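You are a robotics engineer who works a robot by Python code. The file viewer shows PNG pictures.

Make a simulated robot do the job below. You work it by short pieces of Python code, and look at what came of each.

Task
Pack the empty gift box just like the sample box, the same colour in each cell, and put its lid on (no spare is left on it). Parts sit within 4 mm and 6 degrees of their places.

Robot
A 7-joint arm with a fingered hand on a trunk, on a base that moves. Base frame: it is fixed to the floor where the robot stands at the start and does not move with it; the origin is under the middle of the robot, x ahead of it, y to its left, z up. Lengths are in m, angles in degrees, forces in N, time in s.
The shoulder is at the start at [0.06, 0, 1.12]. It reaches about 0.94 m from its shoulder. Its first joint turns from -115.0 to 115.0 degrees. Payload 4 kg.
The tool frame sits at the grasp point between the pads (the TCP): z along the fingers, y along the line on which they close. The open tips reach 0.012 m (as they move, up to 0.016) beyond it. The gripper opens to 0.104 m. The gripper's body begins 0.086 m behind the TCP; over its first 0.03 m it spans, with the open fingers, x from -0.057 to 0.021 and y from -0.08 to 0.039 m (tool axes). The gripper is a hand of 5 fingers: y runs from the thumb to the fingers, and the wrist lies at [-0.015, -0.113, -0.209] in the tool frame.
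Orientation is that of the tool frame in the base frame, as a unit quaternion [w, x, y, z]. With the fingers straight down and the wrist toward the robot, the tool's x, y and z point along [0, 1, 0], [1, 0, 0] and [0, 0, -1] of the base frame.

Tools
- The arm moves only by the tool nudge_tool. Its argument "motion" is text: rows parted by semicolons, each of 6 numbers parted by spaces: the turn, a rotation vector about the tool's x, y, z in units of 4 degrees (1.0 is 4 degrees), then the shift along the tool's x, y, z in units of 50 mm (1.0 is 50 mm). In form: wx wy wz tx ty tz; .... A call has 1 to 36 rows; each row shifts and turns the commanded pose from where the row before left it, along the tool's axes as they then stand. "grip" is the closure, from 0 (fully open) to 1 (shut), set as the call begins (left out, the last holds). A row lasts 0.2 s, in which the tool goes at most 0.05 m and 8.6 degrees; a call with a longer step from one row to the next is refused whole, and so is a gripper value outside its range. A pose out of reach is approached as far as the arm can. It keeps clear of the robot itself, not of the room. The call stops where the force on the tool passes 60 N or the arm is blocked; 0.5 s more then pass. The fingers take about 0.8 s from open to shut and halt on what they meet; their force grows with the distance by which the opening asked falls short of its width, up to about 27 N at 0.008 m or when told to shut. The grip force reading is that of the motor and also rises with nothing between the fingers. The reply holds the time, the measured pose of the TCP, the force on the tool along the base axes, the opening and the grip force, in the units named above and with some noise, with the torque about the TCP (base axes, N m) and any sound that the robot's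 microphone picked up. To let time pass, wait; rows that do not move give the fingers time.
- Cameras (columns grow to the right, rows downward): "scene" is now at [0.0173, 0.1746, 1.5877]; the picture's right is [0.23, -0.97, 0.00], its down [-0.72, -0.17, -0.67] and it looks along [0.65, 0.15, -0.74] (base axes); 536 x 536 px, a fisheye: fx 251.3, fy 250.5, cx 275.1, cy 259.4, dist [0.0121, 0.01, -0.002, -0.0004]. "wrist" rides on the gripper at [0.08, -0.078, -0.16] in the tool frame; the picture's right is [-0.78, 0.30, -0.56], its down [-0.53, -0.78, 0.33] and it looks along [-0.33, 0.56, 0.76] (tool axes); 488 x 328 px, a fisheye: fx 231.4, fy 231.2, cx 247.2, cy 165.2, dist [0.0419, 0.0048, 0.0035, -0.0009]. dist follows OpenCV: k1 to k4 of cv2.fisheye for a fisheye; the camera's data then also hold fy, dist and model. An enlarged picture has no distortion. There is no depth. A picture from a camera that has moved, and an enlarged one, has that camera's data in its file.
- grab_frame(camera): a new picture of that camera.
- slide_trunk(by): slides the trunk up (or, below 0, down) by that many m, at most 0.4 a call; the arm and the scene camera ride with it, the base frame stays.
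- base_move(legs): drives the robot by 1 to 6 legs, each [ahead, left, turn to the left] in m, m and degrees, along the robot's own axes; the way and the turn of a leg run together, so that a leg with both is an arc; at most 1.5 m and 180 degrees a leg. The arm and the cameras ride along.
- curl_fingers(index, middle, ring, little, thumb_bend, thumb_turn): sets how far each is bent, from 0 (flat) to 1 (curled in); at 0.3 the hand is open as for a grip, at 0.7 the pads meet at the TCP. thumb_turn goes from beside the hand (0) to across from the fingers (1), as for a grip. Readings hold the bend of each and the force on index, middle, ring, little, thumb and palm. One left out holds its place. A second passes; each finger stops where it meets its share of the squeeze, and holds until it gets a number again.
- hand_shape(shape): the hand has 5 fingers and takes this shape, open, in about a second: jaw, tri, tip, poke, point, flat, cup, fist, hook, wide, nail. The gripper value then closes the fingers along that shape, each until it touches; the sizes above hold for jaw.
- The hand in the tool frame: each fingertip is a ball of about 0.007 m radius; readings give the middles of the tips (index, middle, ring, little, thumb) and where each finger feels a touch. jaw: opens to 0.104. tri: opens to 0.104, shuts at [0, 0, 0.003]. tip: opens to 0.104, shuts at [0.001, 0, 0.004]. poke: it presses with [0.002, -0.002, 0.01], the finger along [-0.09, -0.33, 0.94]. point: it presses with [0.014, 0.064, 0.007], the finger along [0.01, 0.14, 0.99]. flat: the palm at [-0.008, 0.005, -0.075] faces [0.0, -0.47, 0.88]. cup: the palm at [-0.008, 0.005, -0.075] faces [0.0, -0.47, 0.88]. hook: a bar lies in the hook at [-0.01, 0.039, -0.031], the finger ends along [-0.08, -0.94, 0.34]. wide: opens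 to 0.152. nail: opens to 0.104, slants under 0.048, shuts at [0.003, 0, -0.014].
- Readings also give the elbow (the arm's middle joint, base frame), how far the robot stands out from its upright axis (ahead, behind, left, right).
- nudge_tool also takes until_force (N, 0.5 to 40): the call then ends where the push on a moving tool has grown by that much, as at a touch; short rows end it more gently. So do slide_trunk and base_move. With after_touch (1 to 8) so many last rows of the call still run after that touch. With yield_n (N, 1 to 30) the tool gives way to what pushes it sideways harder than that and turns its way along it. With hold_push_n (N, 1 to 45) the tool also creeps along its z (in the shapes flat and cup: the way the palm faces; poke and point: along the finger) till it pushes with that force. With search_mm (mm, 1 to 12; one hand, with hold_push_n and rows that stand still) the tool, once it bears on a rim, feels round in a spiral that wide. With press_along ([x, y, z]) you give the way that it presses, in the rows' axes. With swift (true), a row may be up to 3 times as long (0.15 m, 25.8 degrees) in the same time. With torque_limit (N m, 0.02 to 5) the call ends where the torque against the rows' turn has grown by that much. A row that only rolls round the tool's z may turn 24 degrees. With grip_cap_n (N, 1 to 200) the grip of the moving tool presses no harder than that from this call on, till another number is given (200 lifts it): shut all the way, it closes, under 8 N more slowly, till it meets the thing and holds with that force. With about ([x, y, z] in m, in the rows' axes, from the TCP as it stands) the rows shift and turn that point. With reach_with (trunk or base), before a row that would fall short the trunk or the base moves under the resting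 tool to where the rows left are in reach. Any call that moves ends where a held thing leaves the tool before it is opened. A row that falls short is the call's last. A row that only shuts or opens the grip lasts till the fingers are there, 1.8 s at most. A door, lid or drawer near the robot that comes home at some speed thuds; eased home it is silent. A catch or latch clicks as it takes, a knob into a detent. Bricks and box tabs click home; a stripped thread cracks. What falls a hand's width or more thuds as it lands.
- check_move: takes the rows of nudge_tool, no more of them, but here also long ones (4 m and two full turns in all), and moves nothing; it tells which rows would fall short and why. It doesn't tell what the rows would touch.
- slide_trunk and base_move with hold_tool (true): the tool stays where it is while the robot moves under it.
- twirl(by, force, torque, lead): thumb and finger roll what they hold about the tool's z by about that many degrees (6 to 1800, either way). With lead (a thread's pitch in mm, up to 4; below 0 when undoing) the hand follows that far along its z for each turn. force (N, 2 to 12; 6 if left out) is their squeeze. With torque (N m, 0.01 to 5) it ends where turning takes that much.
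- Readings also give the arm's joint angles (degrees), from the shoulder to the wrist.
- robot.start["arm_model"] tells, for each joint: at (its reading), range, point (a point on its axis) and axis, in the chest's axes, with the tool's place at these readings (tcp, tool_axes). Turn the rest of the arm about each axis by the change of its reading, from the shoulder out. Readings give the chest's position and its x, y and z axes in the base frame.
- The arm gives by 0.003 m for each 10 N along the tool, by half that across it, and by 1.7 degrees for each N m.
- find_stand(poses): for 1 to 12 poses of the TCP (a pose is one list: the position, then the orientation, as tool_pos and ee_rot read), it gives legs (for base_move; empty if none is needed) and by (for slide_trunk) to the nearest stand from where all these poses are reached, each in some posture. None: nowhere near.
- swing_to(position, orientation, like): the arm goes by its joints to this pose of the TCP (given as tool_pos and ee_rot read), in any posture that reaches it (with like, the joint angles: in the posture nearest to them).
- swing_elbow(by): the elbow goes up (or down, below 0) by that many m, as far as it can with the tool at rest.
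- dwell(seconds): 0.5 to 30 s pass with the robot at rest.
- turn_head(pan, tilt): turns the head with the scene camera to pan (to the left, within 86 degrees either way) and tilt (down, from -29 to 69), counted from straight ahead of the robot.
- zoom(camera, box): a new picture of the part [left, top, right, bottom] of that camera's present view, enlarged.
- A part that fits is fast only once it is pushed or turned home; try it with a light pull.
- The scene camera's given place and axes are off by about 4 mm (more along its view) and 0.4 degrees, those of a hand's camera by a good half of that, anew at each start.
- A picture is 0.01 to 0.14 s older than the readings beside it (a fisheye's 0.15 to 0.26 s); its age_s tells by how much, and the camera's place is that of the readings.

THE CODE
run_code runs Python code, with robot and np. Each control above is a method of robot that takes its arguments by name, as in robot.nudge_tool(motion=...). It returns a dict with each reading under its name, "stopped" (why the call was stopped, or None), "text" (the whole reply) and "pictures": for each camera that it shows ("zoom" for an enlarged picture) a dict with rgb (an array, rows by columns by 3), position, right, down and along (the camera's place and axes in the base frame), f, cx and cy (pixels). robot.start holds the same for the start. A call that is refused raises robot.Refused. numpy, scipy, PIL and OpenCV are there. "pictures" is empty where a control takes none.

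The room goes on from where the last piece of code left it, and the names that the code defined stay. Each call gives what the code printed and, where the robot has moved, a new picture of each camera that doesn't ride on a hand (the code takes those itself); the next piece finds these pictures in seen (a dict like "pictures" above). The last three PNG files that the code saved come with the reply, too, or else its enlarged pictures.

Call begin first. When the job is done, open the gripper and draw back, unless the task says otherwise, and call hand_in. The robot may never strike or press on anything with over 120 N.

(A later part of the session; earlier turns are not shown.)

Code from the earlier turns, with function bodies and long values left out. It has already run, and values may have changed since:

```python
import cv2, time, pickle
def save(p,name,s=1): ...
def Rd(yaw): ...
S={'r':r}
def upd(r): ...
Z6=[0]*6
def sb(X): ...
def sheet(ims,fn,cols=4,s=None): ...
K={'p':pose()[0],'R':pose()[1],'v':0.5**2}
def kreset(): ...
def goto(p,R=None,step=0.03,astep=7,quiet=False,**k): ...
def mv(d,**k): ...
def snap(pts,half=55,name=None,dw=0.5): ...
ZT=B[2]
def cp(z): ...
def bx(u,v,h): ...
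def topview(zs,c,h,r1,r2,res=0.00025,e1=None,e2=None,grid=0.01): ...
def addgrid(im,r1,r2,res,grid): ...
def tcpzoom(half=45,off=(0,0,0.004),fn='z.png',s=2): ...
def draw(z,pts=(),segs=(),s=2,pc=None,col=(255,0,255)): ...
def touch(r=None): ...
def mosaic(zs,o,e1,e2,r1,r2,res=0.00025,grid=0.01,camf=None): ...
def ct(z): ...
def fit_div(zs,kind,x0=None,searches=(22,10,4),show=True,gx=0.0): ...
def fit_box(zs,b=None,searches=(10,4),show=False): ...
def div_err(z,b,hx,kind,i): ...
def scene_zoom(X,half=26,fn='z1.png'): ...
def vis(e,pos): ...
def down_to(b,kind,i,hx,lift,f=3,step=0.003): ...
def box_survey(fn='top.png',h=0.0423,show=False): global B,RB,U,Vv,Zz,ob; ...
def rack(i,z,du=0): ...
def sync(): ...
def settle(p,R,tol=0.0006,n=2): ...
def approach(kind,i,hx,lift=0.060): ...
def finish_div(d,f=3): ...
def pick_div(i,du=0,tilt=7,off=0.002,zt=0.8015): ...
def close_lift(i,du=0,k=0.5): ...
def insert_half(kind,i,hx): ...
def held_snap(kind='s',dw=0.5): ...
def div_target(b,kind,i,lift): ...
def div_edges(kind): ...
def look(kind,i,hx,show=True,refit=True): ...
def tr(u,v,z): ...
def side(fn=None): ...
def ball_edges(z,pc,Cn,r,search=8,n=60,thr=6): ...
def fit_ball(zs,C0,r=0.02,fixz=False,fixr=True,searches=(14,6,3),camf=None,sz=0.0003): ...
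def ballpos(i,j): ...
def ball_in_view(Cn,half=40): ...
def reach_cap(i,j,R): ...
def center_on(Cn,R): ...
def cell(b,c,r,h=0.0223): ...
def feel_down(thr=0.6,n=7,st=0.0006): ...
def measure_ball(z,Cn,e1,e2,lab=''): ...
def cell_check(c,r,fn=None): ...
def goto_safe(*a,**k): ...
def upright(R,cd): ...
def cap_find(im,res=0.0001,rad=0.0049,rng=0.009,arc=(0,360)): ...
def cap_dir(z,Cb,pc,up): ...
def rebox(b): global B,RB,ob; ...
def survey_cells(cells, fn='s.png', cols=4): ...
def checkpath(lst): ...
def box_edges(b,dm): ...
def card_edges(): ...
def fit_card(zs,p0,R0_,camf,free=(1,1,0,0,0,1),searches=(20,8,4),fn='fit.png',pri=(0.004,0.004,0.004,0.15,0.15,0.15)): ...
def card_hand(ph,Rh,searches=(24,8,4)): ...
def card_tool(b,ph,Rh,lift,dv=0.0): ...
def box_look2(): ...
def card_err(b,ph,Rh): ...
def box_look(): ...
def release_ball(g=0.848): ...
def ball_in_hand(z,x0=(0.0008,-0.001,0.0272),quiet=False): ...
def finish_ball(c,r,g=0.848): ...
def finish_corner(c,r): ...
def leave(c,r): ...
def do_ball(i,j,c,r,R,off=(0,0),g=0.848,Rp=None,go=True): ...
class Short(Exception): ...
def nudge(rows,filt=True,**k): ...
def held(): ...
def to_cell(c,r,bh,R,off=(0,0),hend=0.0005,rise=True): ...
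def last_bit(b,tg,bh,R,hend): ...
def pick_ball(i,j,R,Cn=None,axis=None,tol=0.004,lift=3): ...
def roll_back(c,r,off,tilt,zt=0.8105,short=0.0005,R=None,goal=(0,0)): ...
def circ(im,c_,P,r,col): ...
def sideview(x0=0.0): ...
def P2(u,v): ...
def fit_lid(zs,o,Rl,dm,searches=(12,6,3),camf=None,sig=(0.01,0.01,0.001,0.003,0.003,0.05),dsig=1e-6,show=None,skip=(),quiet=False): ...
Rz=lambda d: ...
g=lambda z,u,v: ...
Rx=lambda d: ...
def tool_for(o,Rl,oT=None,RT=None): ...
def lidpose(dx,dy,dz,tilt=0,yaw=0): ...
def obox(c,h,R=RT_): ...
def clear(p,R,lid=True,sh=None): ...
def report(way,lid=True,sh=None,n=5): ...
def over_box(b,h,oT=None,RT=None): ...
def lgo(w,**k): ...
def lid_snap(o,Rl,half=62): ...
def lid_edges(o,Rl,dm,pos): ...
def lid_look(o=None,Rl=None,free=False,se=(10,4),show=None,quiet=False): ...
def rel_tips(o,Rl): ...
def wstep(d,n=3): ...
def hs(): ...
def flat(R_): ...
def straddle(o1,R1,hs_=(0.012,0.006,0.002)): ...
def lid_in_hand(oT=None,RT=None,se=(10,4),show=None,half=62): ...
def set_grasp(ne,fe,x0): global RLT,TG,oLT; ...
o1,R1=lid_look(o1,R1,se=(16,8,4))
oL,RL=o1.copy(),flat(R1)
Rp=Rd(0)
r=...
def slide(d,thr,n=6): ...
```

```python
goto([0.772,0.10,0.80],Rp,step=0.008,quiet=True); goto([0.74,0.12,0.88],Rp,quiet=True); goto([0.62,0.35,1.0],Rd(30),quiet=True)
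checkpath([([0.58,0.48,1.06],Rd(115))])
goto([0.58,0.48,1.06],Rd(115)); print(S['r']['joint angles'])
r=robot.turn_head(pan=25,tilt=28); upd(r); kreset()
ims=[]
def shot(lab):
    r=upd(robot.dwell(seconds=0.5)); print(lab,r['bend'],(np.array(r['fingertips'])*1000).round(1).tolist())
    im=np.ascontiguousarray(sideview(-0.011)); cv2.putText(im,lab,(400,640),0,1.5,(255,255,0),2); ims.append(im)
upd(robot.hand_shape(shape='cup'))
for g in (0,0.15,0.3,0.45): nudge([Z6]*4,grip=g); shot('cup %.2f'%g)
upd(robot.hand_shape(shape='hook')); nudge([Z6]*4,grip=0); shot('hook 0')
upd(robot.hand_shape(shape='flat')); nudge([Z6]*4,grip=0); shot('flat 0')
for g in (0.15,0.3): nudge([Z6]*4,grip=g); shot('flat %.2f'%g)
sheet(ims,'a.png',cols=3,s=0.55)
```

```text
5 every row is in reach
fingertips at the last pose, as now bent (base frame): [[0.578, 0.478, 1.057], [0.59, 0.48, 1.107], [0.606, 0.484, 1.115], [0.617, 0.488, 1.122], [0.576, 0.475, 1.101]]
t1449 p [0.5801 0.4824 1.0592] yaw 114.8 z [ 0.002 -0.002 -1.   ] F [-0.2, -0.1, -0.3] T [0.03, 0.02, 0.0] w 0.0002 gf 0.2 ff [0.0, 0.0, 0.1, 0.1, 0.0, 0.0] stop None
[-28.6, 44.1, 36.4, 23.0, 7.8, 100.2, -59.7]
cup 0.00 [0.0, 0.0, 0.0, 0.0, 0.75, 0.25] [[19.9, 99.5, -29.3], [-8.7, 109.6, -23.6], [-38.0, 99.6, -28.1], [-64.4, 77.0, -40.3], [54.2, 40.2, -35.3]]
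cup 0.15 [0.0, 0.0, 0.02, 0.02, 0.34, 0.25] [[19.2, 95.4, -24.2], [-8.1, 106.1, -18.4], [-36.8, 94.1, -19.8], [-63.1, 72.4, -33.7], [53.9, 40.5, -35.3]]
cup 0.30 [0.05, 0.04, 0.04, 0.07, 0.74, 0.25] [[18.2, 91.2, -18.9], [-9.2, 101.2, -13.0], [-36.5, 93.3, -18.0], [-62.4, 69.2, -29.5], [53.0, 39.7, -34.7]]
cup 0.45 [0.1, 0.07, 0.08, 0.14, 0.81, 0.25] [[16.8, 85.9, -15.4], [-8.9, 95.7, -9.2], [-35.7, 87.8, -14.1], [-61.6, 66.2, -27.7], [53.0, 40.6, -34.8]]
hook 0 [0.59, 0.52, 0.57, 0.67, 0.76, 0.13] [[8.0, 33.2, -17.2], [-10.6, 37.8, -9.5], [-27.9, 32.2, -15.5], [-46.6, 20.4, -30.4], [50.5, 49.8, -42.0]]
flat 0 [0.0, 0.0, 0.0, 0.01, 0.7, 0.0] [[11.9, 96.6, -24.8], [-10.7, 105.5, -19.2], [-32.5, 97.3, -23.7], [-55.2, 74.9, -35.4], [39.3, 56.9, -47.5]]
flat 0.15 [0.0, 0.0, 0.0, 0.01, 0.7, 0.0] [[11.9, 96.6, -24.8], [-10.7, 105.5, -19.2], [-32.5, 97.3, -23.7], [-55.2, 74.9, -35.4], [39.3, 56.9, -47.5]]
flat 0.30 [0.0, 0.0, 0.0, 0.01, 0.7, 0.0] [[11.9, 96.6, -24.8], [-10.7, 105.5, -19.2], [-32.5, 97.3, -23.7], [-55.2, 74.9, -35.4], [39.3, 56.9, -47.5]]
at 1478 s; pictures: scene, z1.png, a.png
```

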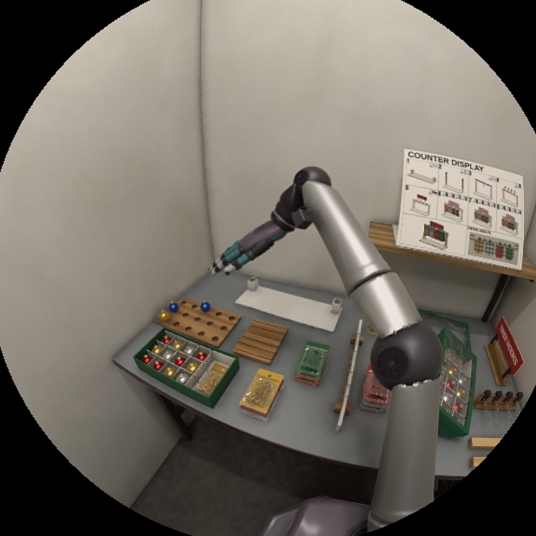

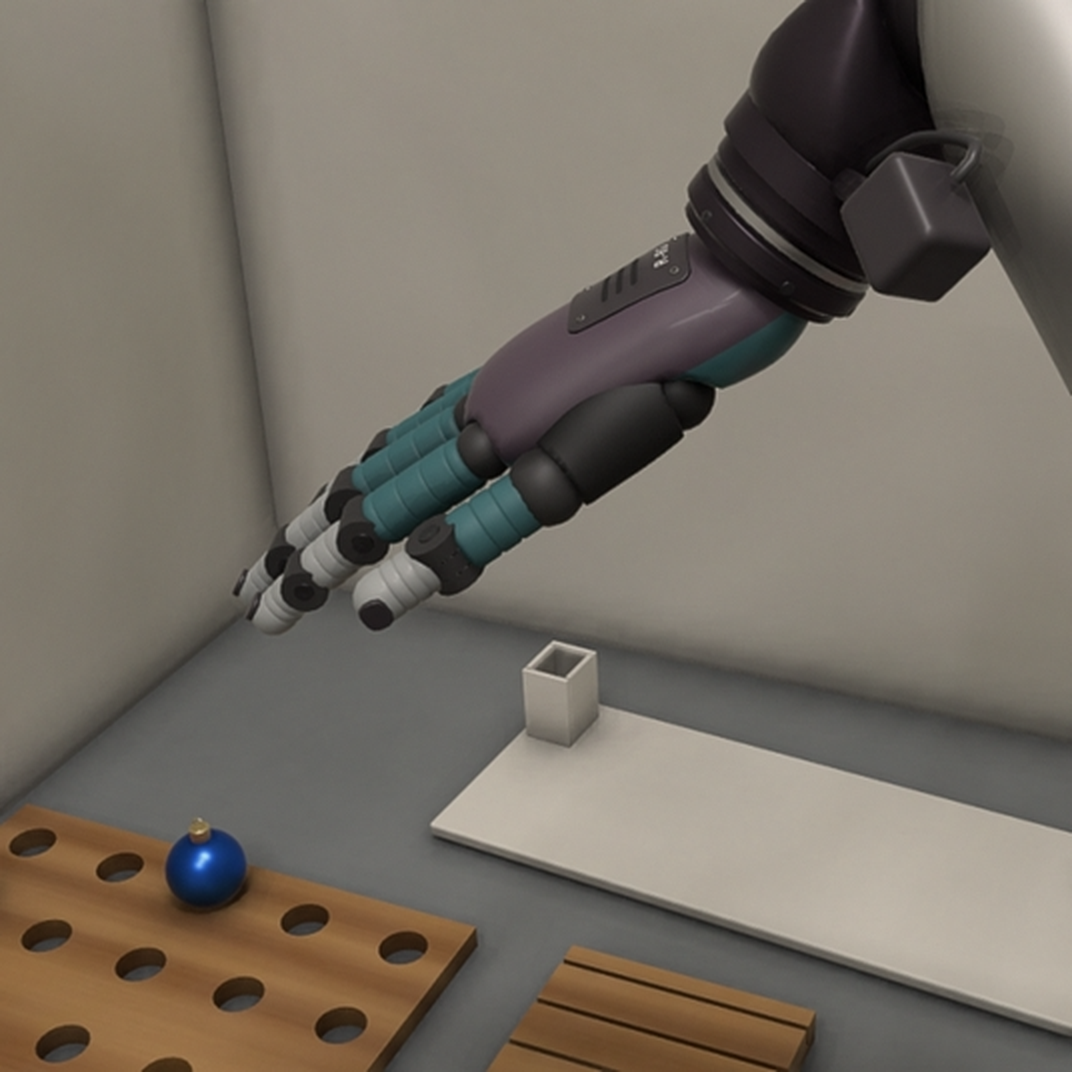

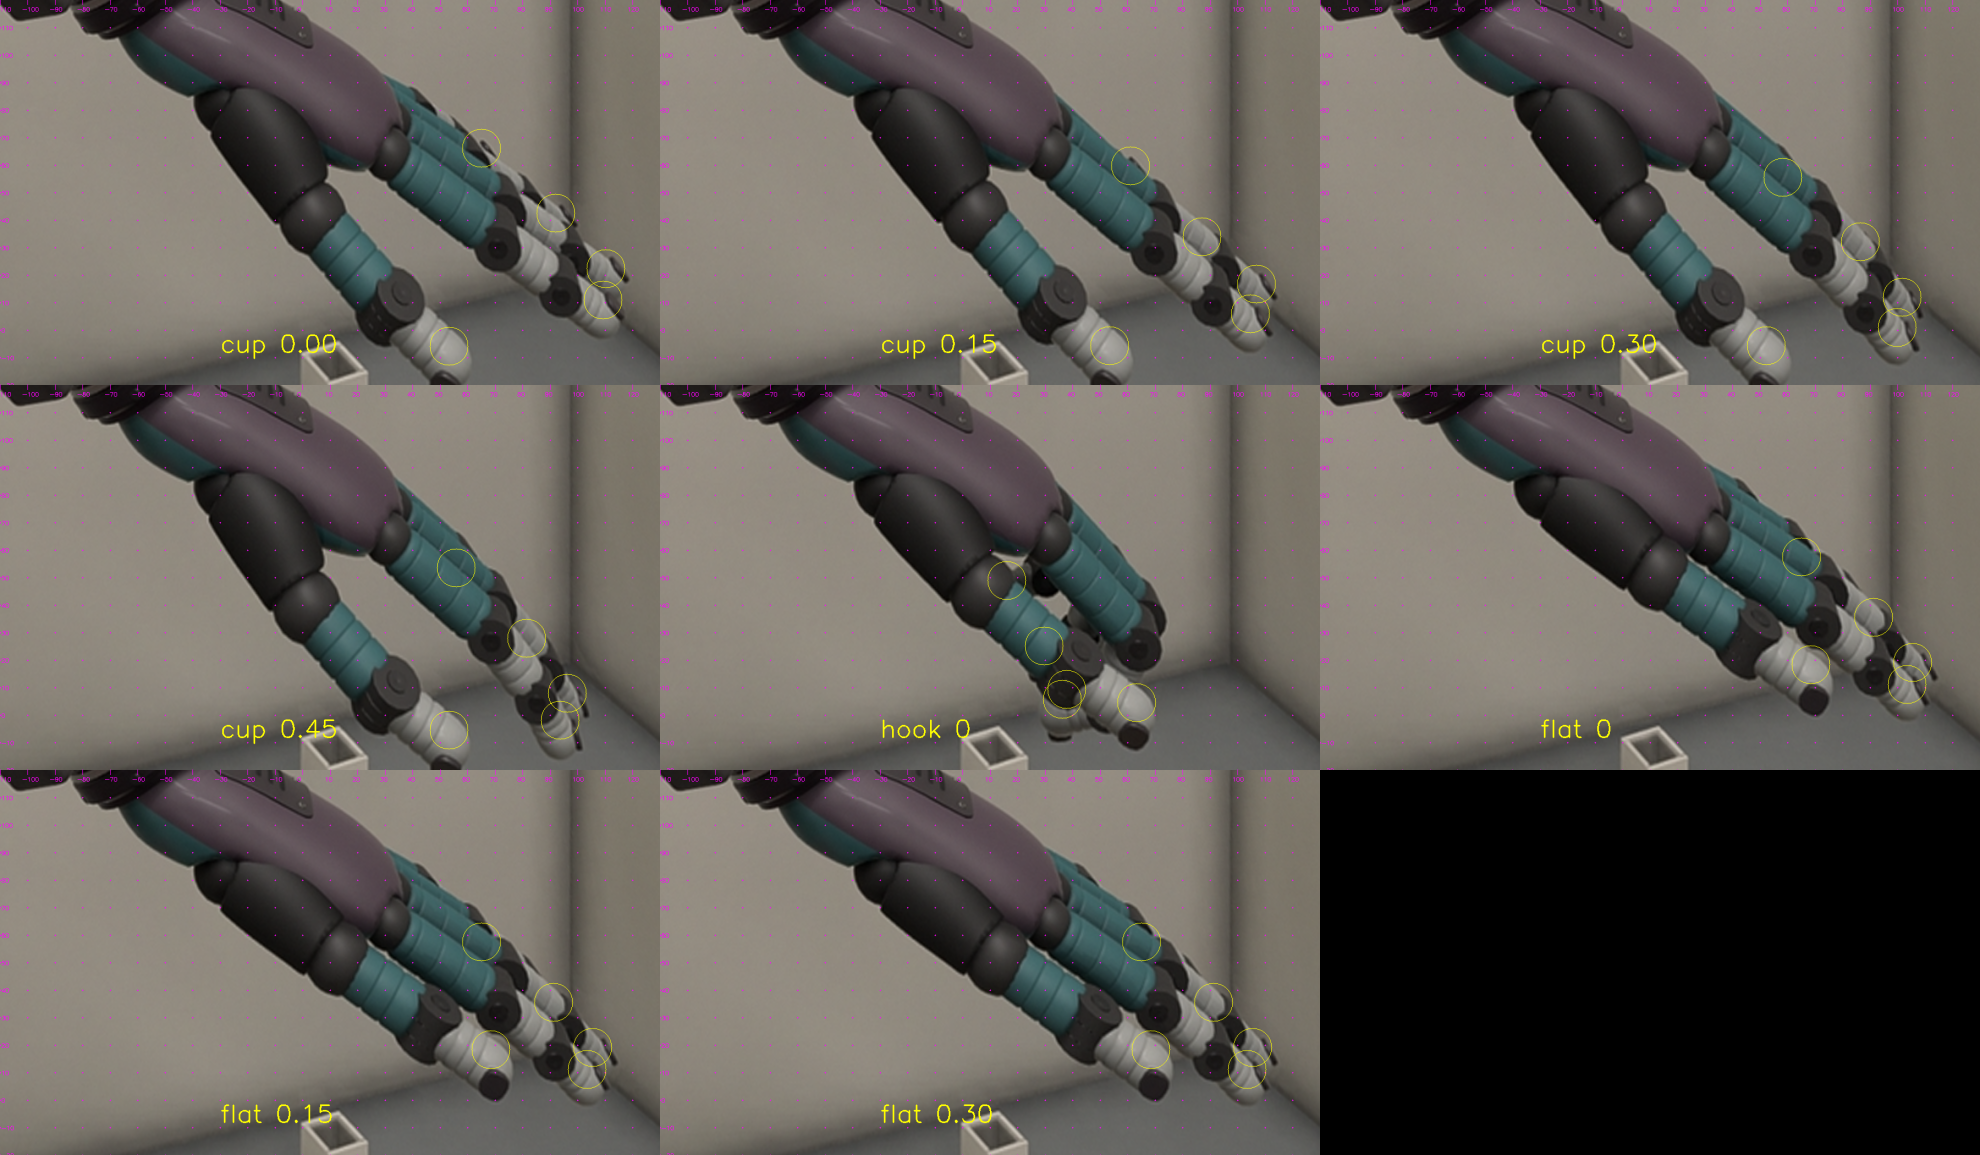

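```python
ims=[]; wims=[]
upd(robot.curl_fingers(index=0,middle=0.1,ring=0,little=0,thumb_bend=0.3,thumb_turn=1))
for tt in (0.8,0.6):
    for tb in (0.0,0.15,0.3):
        upd(robot.curl_fingers(thumb_bend=tb,thumb_turn=tt)); shot('tb %.2f tt %.1f'%(tb,tt))
sheet(ims,'a.png',cols=3,s=0.55)
```

```text
tb 0.00 tt 0.8 [0.0, 0.1, 0.0, 0.01, 0.04, 0.75] [[11.9, 96.6, -24.8], [-11.0, 92.8, -7.8], [-32.5, 97.3, -23.7], [-55.2, 74.9, -35.4], [32.5, -78.3, -10.0]]
tb 0.15 tt 0.8 [0.0, 0.1, 0.0, 0.01, 0.24, 0.79] [[11.9, 96.6, -24.8], [-11.0, 92.8, -7.8], [-32.5, 97.3, -23.7], [-55.2, 74.9, -35.4], [30.8, -72.6, -7.0]]
tb 0.30 tt 0.8 [0.0, 0.1, 0.0, 0.01, 0.31, 0.79] [[11.9, 96.6, -24.8], [-11.0, 92.8, -7.8], [-32.5, 97.3, -23.7], [-55.2, 74.9, -35.4], [29.2, -61.2, -1.9]]
tb 0.00 tt 0.6 [0.0, 0.1, 0.0, 0.01, 0.06, 0.57] [[11.9, 96.6, -24.8], [-11.0, 92.8, -7.8], [-32.5, 97.3, -23.7], [-55.2, 74.9, -35.4], [58.9, -73.9, -21.2]]
tb 0.15 tt 0.6 [0.0, 0.1, 0.0, 0.01, 0.23, 0.58] [[11.9, 96.6, -24.8], [-11.0, 92.8, -7.8], [-32.5, 97.3, -23.7], [-55.2, 74.9, -35.4], [59.5, -69.8, -18.0]]
tb 0.30 tt 0.6 [0.0, 0.1, 0.0, 0.01, 0.3, 0.6] [[11.9, 96.6, -24.8], [-11.0, 92.8, -7.8], [-32.5, 97.3, -23.7], [-55.2, 74.9, -35.4], [57.6, -58.7, -12.8]]
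at 1489 s; pictures: scene, z1.png, a.png
```

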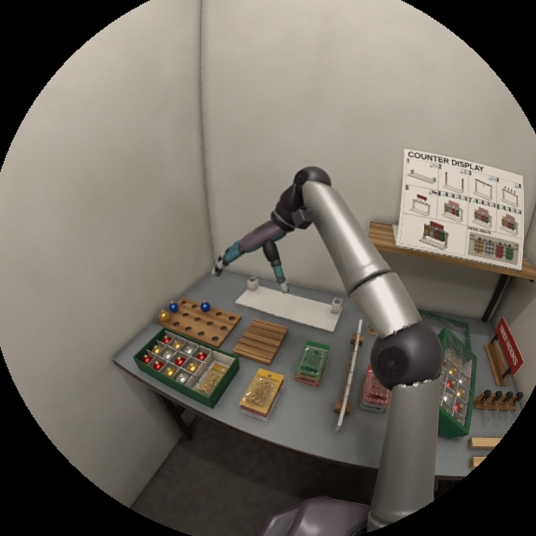

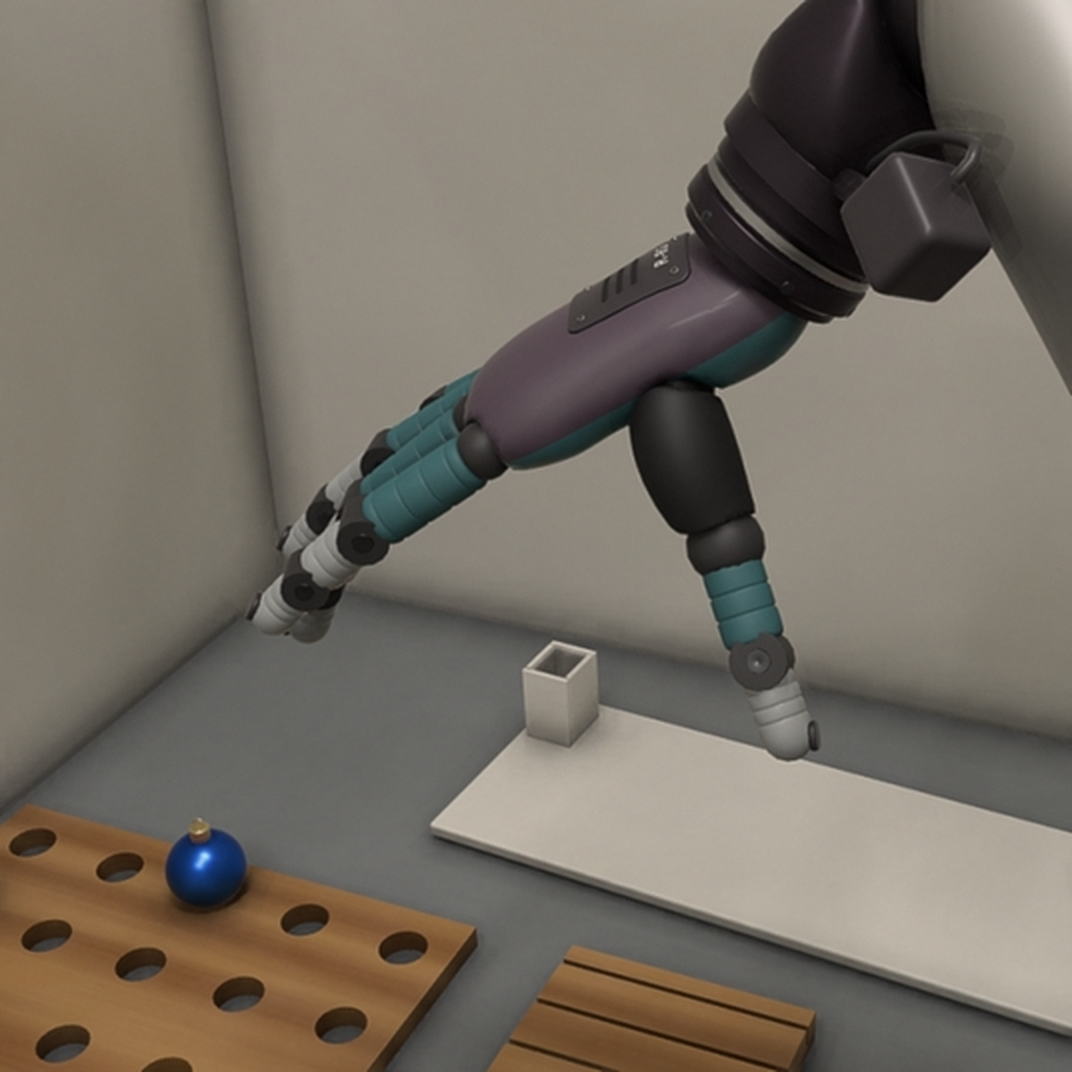

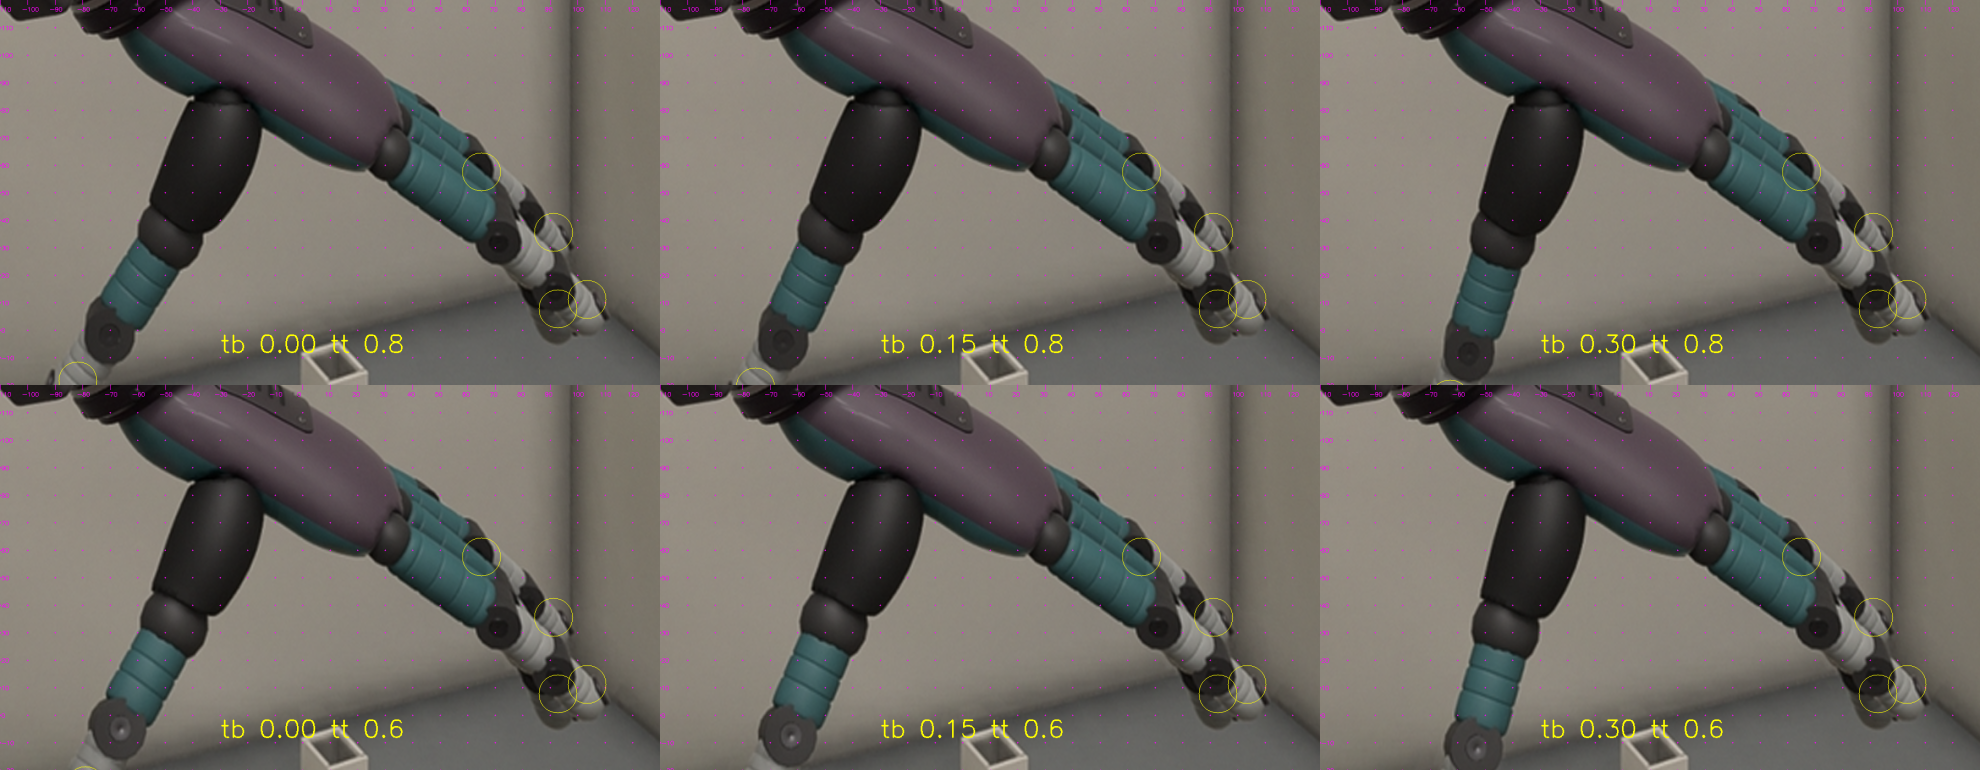

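```python
upd(robot.curl_fingers(index=0,middle=0.1,ring=0,little=0,thumb_bend=0,thumb_turn=1)); hs()
r=robot.turn_head(pan=-12,tilt=35); upd(r); kreset()
set_grasp((-69.6,-9.3),(90.3,-14.8),-0.005)
WI=[(-0.33,0.33,0.17,0,8),(-0.2,0.27,0.115,15,8),(-0.03,0.20,0.095,20,6),(-0.005,0.06,0.095,20,5),(-0.003,0.05,0.06,12,3),(0,0.05,0.03,0,0)]
report(WI,False)
goto([0.60,0.40,1.0],Rd(40),quiet=True)
for w in WI:
    r=lgo(w,quiet=True)
    if r['stopped']: break
o1,R1=lid_look(se=(16,8,4)); rel_tips(o1,R1)
```

```text
bend [0.0, 0.1, 0.0, 0.01, 0.06, 0.92] ff [0.1, 0.0, 0.0, 0.0, 0.0, 0.0] F [0.17, 0.11, 0.07] gf 0.1
  tips [[0.0119, 0.0966, -0.0248], [-0.011, 0.0928, -0.0078], [-0.0325, 0.0973, -0.0237], [-0.0552, 0.0749, -0.0354], [0.0071, -0.077, -0.0056]]
  touch None
TG 1.9699974857132088 [-0.005   0.0111  0.0094]
(-0.2, 0.27, 0.115, 15, 8) reach 0.46 j6 27 [('rail', 69), ('red', 83), ('bracket', 95), ('silver', 111)]
(-0.03, 0.2, 0.095, 20, 6) reach 0.55 j6 20 [('silver', 40), ('shelf', 50), ('red', 58), ('rail', 58)]
(-0.005, 0.06, 0.095, 20, 5) reach 0.57 j6 18 [('shelf', 38), ('silver', 39), ('sample', 40), ('wall', 45)]
(-0.003, 0.05, 0.06, 12, 3) reach 0.59 j6 19 [('sample', 29), ('wall', 37), ('shelf', 38), ('stand', 48)]
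(0, 0.05, 0.03, 0, 0) reach 0.62 j6 27 [('shelf', 26), ('sample', 29), ('wall', 31), ('poster', 39)]
   j [-26.6, 2.7, 13.6, 97.0, -25.7, 54.0, 47.4] el [0.2152, 0.0574, 1.2152] chest 0.8645 [('rail', 141), ('red', 150), ('bracket', 173)]
   j [-20.7, 10.7, 5.4, 100.2, -41.6, 27.5, 52.6] el [0.2599, 0.0701, 1.2078] chest 0.8645 [('rail', 69), ('red', 83), ('bracket', 95)]
   j [-6.8, 31.7, 6.9, 76.1, -34.3, 20.9, 36.2] el [0.3829, 0.0719, 1.1572] chest 0.8632 [('silver', 41), ('shelf', 50), ('wall', 60)]
   j [18.2, 35.9, 23.0, 72.5, -25.2, 19.3, 13.4] el [0.3937, -0.0133, 1.1485] chest 0.8634 [('shelf', 38), ('sample', 40), ('wall', 45)]
   j [17.9, 42.0, 24.1, 66.5, -27.2, 28.2, 14.2] el [0.4233, -0.0221, 1.1238] chest 0.8637 [('sample', 29), ('wall', 37), ('shelf', 48)]
   j [14.8, 50.4, 23.3, 54.4, -25.7, 43.6, 12.9] el [0.46, -0.0197, 1.0857] chest 0.8637 [('shelf', 26), ('wall', 30), ('sample', 39)]
lid d [-0.25  0.65  0.02] rot [0.08 0.11 0.07] dm [285.5 160.   21.5  14.   11.8] med 0.14 n 434 ['tl-1', 'tl1', 'ts-1', 'ts1', 'wl-1', 'wl1', 'ws-1', 'ws1']
tips in lid frame (mm) [[-67.3, 82.8, 39.3], [-44.3, 78.5, 22.5], [-22.9, 83.6, 38.3], [-0.1, 61.7, 50.8], [-57.5, -90.7, 26.6]]
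at 1504 s; pictures: scene, 2984_zoom.png, 2985_zoom.png, 2986_zoom.png
```

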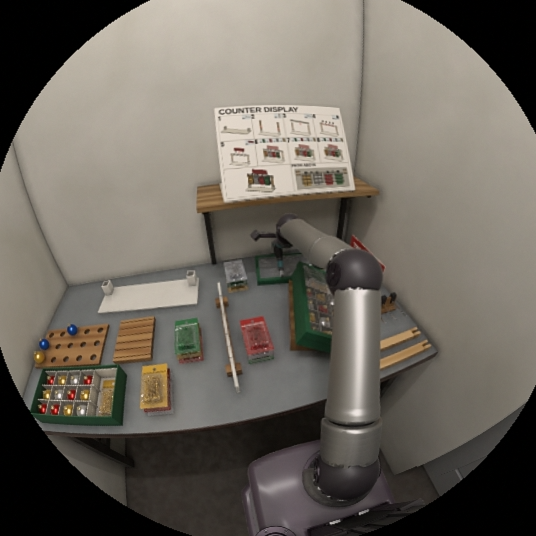

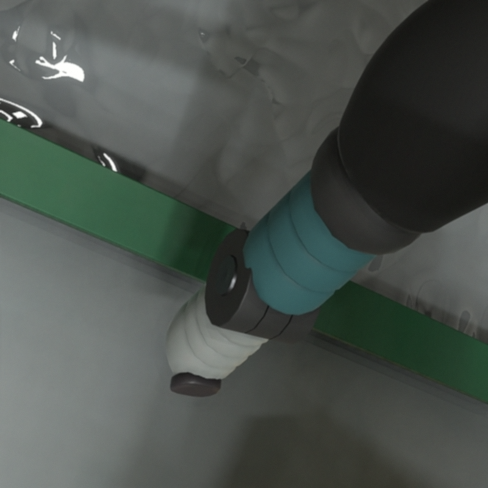

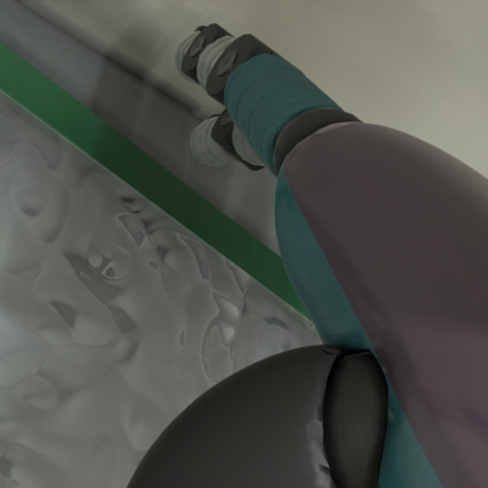

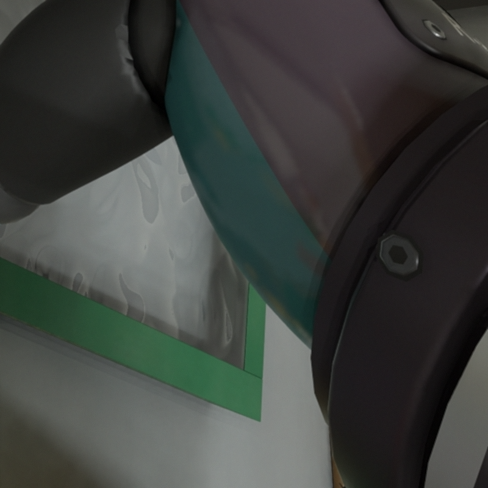

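```python
nudge([Z6]*1,grip_cap_n=30,filt=False)
mv(RL@np.array([0,-0.0105,0])+[0,0,-0.011],step=0.003,quiet=True)
for k in range(12):
    r=wstep([0,0,-0.001],2)
    if r['mean force'][2]>2.5: break
hs()
for k in range(8):
    r=nudge([[0,0,0,*(K['R'].T@np.array([0.002,0,0])/0.05)]]*2+[Z6]*3,filt=False); f=np.array(r['mean force']); print(f,round(np.hypot(*f[:2])/max(f[2],0.1),2),r['finger forces'][1],r.get('touch',[0,0])[1],r['fingertips'][1],r['tool_pos'])
    if f[2]<1 or abs(f[0])>6: break
o1,R1=lid_look(o1+[0.015,0,0],R1,se=(50,25,8,4)); rel_tips(o1,R1); print(o1,np.degrees(np.arctan2(R1[1,1],R1[0,1]))); save(S['w'],'a.png',2)
```

```text
bend [0.0, 0.1, 0.0, 0.01, 0.03, 0.94] ff [0.0, 3.4, 0.0, 0.0, 0.0, 0.0] F [0.1, 0.05, 3.26] gf 1.3
  tips [[0.0119, 0.0966, -0.0248], [-0.0123, 0.0921, -0.007], [-0.0325, 0.0973, -0.0237], [-0.0552, 0.0749, -0.0354], [0.0018, -0.0772, -0.0063]]
  touch [None, [-0.0124, 0.0929, -0.0024], None, None, None]
[ 0.17 -0.06  3.27] 0.06 3.2 [-0.0109, 0.0924, -0.0033] [-0.0111, 0.0931, -0.0088] [0.9044, 0.0142, 0.7799]
[0.09 0.1  3.32] 0.04 4.1 [-0.012, 0.0914, -0.0024] [-0.0125, 0.092, -0.0076] [0.9105, 0.0151, 0.7817]
[-0.61 -0.11  2.78] 0.22 2.2 [-0.0101, 0.0943, -0.0038] [-0.0096, 0.0944, -0.0101] [0.9135, 0.0145, 0.7818]
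[-0.25  0.23  2.87] 0.12 2.9 [-0.0126, 0.0927, -0.0023] [-0.0141, 0.0924, -0.0086] [0.916, 0.0155, 0.7817]
[-0.48 -0.02  2.4 ] 0.2 2.5 [-0.0093, 0.0935, -0.0029] [-0.0088, 0.0943, -0.0087] [0.9202, 0.0153, 0.7826]
[0.13 0.38 2.76] 0.15 2.4 [-0.0162, 0.0939, -0.0014] [-0.0154, 0.0916, -0.0069] [0.9245, 0.0163, 0.7823]
[0.04 0.76 1.32] 0.58 2.8 [-0.0121, 0.0924, -0.002] [-0.0113, 0.0928, -0.0072] [0.9291, 0.0153, 0.7831]
[-0.36  0.11  2.41] 0.16 2.9 [-0.003, 0.0929, -0.0024] [-0.0029, 0.0934, -0.0084] [0.9326, 0.0152, 0.7822]
lid d [10.93 -4.73 -0.07] rot [ 0.22 -0.17 -2.87] dm [285.5 160.   21.5  14.   11.8] med 0.13 n 185 ['tl-1', 'tl1', 'ts1', 'wl-1', 'wl1']
tips in lid frame (mm) [[-75.5, 74.2, 20.5], [-44.8, 69.3, 2.5], [-31.2, 77.1, 19.7], [-7.5, 56.2, 32.2], [-56.9, -100.5, 7.1]]
[ 0.9472 -0.0456  0.7613] -7.6291526706114166
at 1531 s; pictures: scene, a.png
```

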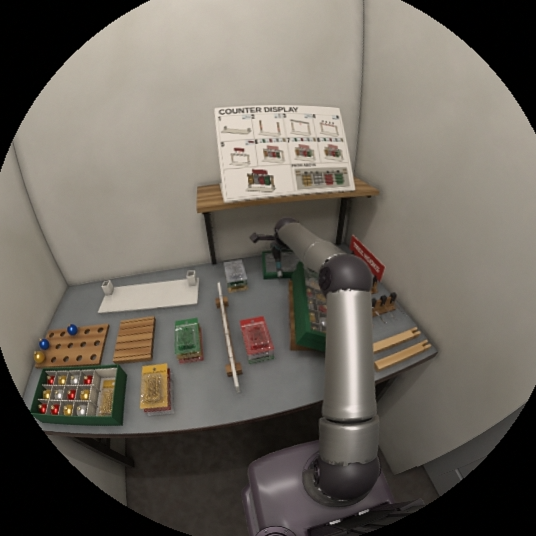

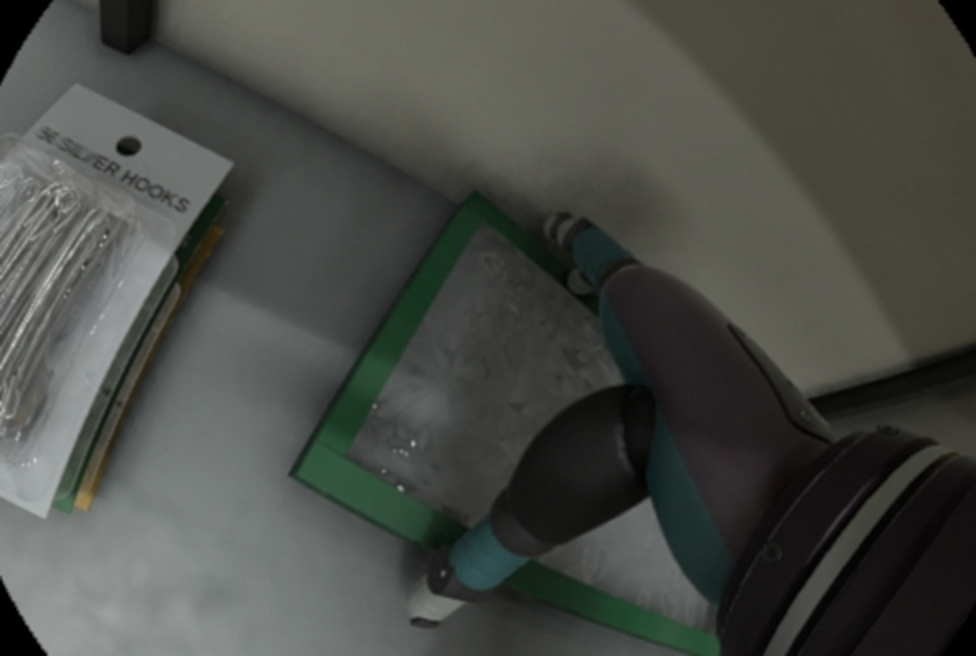

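```python
nudge([Z6]*1,grip_cap_n=10,filt=False)
upd(robot.curl_fingers(middle=0.2)); upd(robot.dwell(seconds=0.5)); hs()
for k in range(12):
    r=nudge([[0,0,0,*(K['R'].T@np.array([0.0013,0,0])/0.05)]]*2+[Z6]*3,filt=False); f=np.array(r['mean force']); print(f,round(np.hypot(*f[:2])/max(f[2],0.1),2),r['finger forces'][:3],r.get('touch',[0,0])[1],r['fingertips'][1],r['tool_pos'])
    if f[2]<0.8 or abs(f[0])>6 or r['tool_pos'][0]>0.9535: break
o1,R1=lid_look(o1+[0.015,0,0],Rz(6)@R1,se=(50,25,8,4)); rel_tips(o1,R1); print(o1,np.degrees(np.arctan2(R1[1,1],R1[0,1]))); save(S['w'],'a.png',2)
```

```text
bend [0.0, 0.11, 0.0, 0.04, 0.02, 0.94] ff [0.1, 2.9, 0.1, 0.0, 0.0, 0.0] F [1.31, -0.72, 3.1] gf 1.5
  tips [[0.0119, 0.0966, -0.0248], [-0.0104, 0.0908, -0.0072], [-0.0325, 0.0973, -0.0237], [-0.0543, 0.0743, -0.0344], [0.0022, -0.0784, -0.0061]]
  touch [None, [-0.0097, 0.0912, -0.0025], None, None, None]
[-0.29 -0.73  4.69] 0.17 [0.1, 4.4, 0.0] [-0.0093, 0.0898, -0.0009] [-0.0102, 0.0895, -0.0055] [0.9361, 0.0141, 0.7826]
[-1.43 -0.33  5.34] 0.27 [0.0, 4.9, 0.1] [-0.0095, 0.0889, -0.0007] [-0.0099, 0.0886, -0.0061] [0.9389, 0.0136, 0.7836]
[-1.63  0.14  5.  ] 0.33 [0.0, 4.9, 0.0] [-0.0097, 0.0901, -0.0013] [-0.0095, 0.09, -0.0057] [0.9412, 0.0143, 0.7827]
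[-1.41 -0.46  4.36] 0.34 [0.0, 4.6, 0.0] [-0.0099, 0.0904, -0.0011] [-0.0095, 0.09, -0.0057] [0.9437, 0.0145, 0.7819]
[-2.06 -0.21  4.96] 0.42 [0.1, 5.1, 0.1] [-0.0099, 0.0909, -0.0016] [-0.0104, 0.0917, -0.0068] [0.9474, 0.0146, 0.7818]
[-5.41 -0.4   5.14] 1.06 [3.7, 4.5, 0.1] [-0.0097, 0.0904, -0.0015] [-0.01, 0.0913, -0.0064] [0.9478, 0.0136, 0.782]
[-8.59 -0.79  6.03] 1.43 [5.4, 4.0, 0.0] [-0.0111, 0.0911, -0.0014] [-0.0116, 0.0909, -0.0063] [0.9515, 0.0151, 0.7819]
lid d [ 1.99  4.25 -1.63] rot [-0.24  0.04 -1.79] dm [285.5 160.   21.5  14.   11.8] med 0.13 n 177 ['tl-1', 'tl1', 'ts1', 'wl-1', 'wl1']
tips in lid frame (mm) [[-62.7, 76.1, 18.9], [-40.8, 74.4, 4.7], [-19.7, 80.5, 22.0], [2.1, 58.7, 33.5], [-59.1, -94.5, 7.1]]
[ 0.9641 -0.0414  0.7597] -3.419658393942127
at 1543 s; pictures: scene, a.png
```

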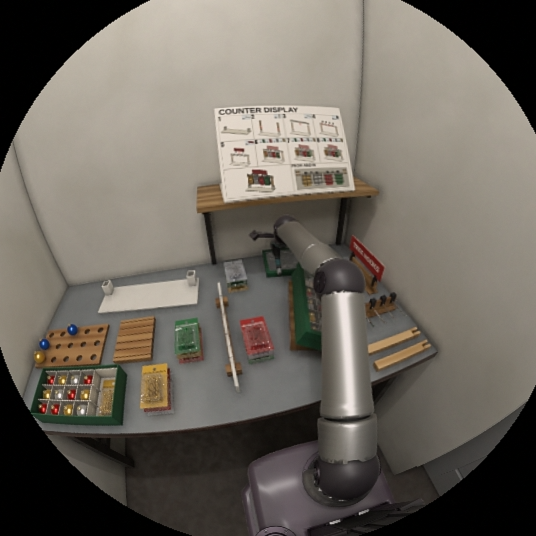

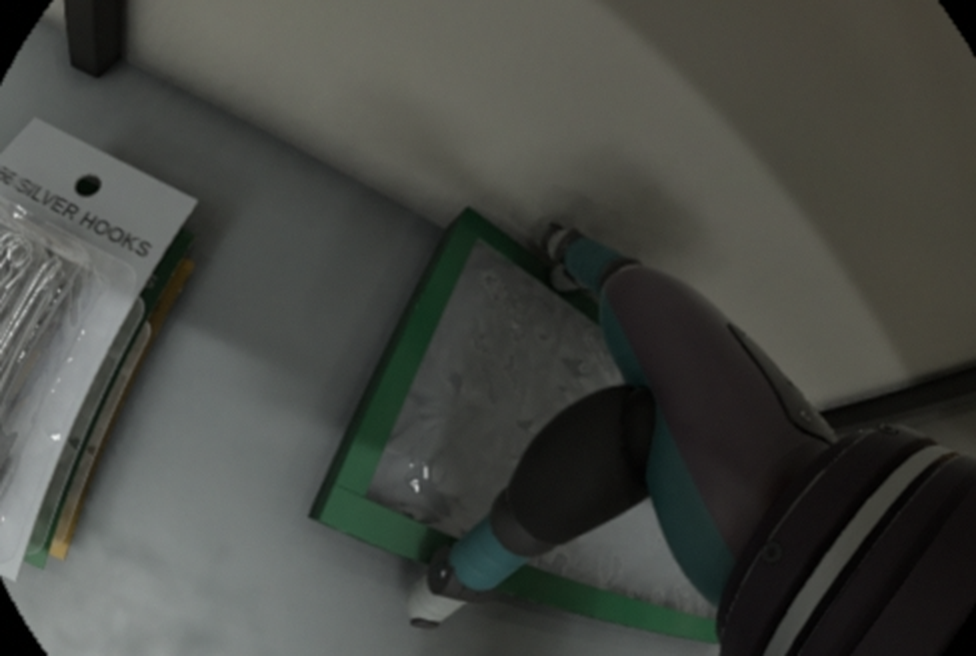

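```python
wstep([-0.005,0,0.0],1); wstep([-0.002,0,0.006],0); wstep([-0.004,0,0.012],0); wstep([-0.025,0,0.008],1); touch()
upd(robot.curl_fingers(middle=0.15)); upd(robot.curl_fingers(index=0.3,ring=0.3,middle=0.15,little=0.3)); hs()
kreset(); print(K['p'])
o1,R1=lid_look(o1,R1,se=(25,8,4)); rel_tips(o1,R1); print(o1,np.degrees(np.arctan2(R1[1,1],R1[0,1]))); save(S['w'],'a.png',2)
```

```text
touch None ff [0.1, 0.1, 0.0, 0.0, 0.0, 0.0] F [0.2, -0.6, 0.6] w 0.1607 p [0.9139, 0.0151, 0.8067]
bend [0.08, 0.15, 0.2, 0.14, 0.02, 0.94] ff [0.0, 0.1, 0.0, 0.0, 0.0, 0.0] F [-0.11, 0.07, -0.11] gf 0.0
  tips [[0.0081, 0.0878, -0.0155], [-0.0105, 0.0859, -0.0031], [-0.0288, 0.0739, -0.0062], [-0.049, 0.0676, -0.0283], [0.0022, -0.0784, -0.0061]]
  touch None
[0.9139 0.0146 0.8068]
lid d [-1.4   8.81  0.71] rot [ 0.12 -0.11  0.32] dm [285.5 160.   21.5  14.   11.8] med 0.14 n 158 ['tl-1', 'tl1', 'ts1', 'wl-1', 'wl1']
tips in lid frame (mm) [[-50.1, 32.3, 32.2], [-31.8, 34.8, 24.2], [-14.1, 11.4, 22.4], [5.1, 13.7, 45.9], [-49.4, -128.9, 33.3]]
[ 0.9627 -0.0325  0.7604] -3.1046680275135285
at 1550 s; pictures: scene, a.png
```

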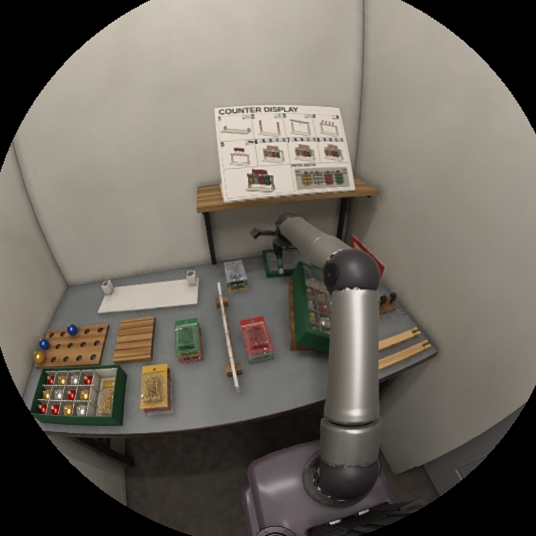

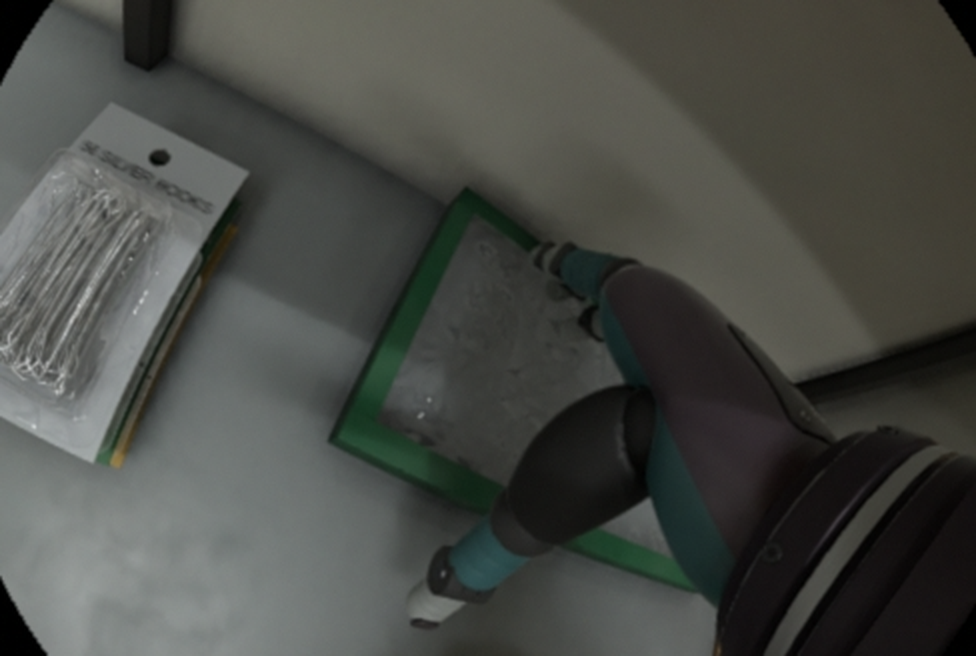

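```python
upd(robot.curl_fingers(index=0,ring=0,middle=0.15,little=0)); upd(robot.dwell(seconds=1)); hs()
mv([-0.008,0,-0.013],step=0.003,quiet=True)
for k in range(12):
    r=wstep([0,0,-0.001],2)
    if r['mean force'][2]>1.5: break
upd(robot.curl_fingers(middle=0.25)); upd(robot.dwell(seconds=1)); hs()
for k in range(11):
    r=nudge([[0,0,0,*(K['R'].T@np.array([0.0015,0,0])/0.05)]]*2+[Z6]*3,filt=False); f=np.array(r['mean force']); print(f,round(np.hypot(*f[:2])/max(f[2],0.1),2),r['finger forces'][:3],r.get('touch',[0,0])[1],r['fingertips'][1],r['tool_pos'])
    if f[2]<0.8 or abs(f[0])>7 or r['tool_pos'][0]>0.939: break
snap([]); save(S['w'],'a.png',2)
```

```text
bend [0.0, 0.15, 0.01, 0.09, 0.02, 0.94] ff [0.0, 0.0, 0.1, 0.0, 0.1, 0.1] F [0.06, -0.1, -0.23] gf 0.0
  tips [[0.0122, 0.0989, -0.0274], [-0.0105, 0.0859, -0.0031], [-0.0321, 0.0969, -0.0227], [-0.0539, 0.07, -0.0307], [0.0022, -0.0784, -0.0061]]
  touch None
bend [0.0, 0.16, 0.0, 0.01, 0.02, 0.94] ff [0.0, 2.5, 0.0, 0.1, 0.0, 0.1] F [0.96, 0.02, 2.64] gf 0.8
  tips [[0.0112, 0.0955, -0.024], [-0.0104, 0.0825, -0.0035], [-0.0336, 0.0969, -0.0243], [-0.0545, 0.0748, -0.0356], [0.0022, -0.0784, -0.0061]]
  touch [None, [-0.0107, 0.0836, 0.003], None, None, None]
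[-1.07  0.03  4.14] 0.26 [0.0, 4.3, 0.0] [-0.0096, 0.0841, 0.0043] [-0.0108, 0.0802, -0.002] [0.9112, 0.0149, 0.7875]
[-1.52 -0.23  3.86] 0.4 [0.0, 4.2, 0.1] [-0.0115, 0.084, 0.0042] [-0.0119, 0.079, -0.0021] [0.9121, 0.0144, 0.7887]
[-1.54 -0.31  4.04] 0.39 [0.0, 3.9, 0.1] [-0.0115, 0.0818, 0.0048] [-0.012, 0.0792, -0.0018] [0.9159, 0.0142, 0.7884]
[-2.25 -0.34  5.11] 0.45 [0.1, 5.0, 0.0] [-0.0101, 0.083, 0.0053] [-0.012, 0.0792, -0.0018] [0.9204, 0.0155, 0.7889]
[-2.19 -0.24  3.53] 0.62 [0.0, 3.8, 0.0] [-0.0099, 0.0831, 0.0058] [-0.0111, 0.0788, -0.0021] [0.9229, 0.0149, 0.79]
[-2.02 -0.52  4.38] 0.48 [0.1, 4.5, 0.0] [-0.0106, 0.0835, 0.0045] [-0.0124, 0.0781, -0.0003] [0.9244, 0.0156, 0.788]
[-2.17 -0.18  5.16] 0.42 [0.0, 4.8, 0.1] [-0.0096, 0.0831, 0.0052] [-0.0107, 0.0791, -0.0011] [0.9278, 0.0145, 0.7883]
[-1.53  0.13  4.39] 0.35 [0.0, 3.9, 0.0] [-0.0097, 0.0828, 0.0051] [-0.0115, 0.0785, -0.001] [0.9306, 0.015, 0.79]
[-1.94  0.23  4.92] 0.4 [0.0, 4.6, 0.1] [-0.0094, 0.0825, 0.0052] [-0.0115, 0.0785, -0.001] [0.9342, 0.0136, 0.789]
[-1.66  0.11  3.94] 0.42 [0.1, 4.1, 0.0] [-0.0098, 0.0826, 0.0053] [-0.0117, 0.0778, -0.0009] [0.9377, 0.0152, 0.7891]
[-1.94 -0.07  4.34] 0.45 [0.0, 4.4, 0.0] [-0.01, 0.0832, 0.005] [-0.0117, 0.0778, -0.0009] [0.9404, 0.0155, 0.7893]
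at 1576 s; pictures: scene, a.png
```

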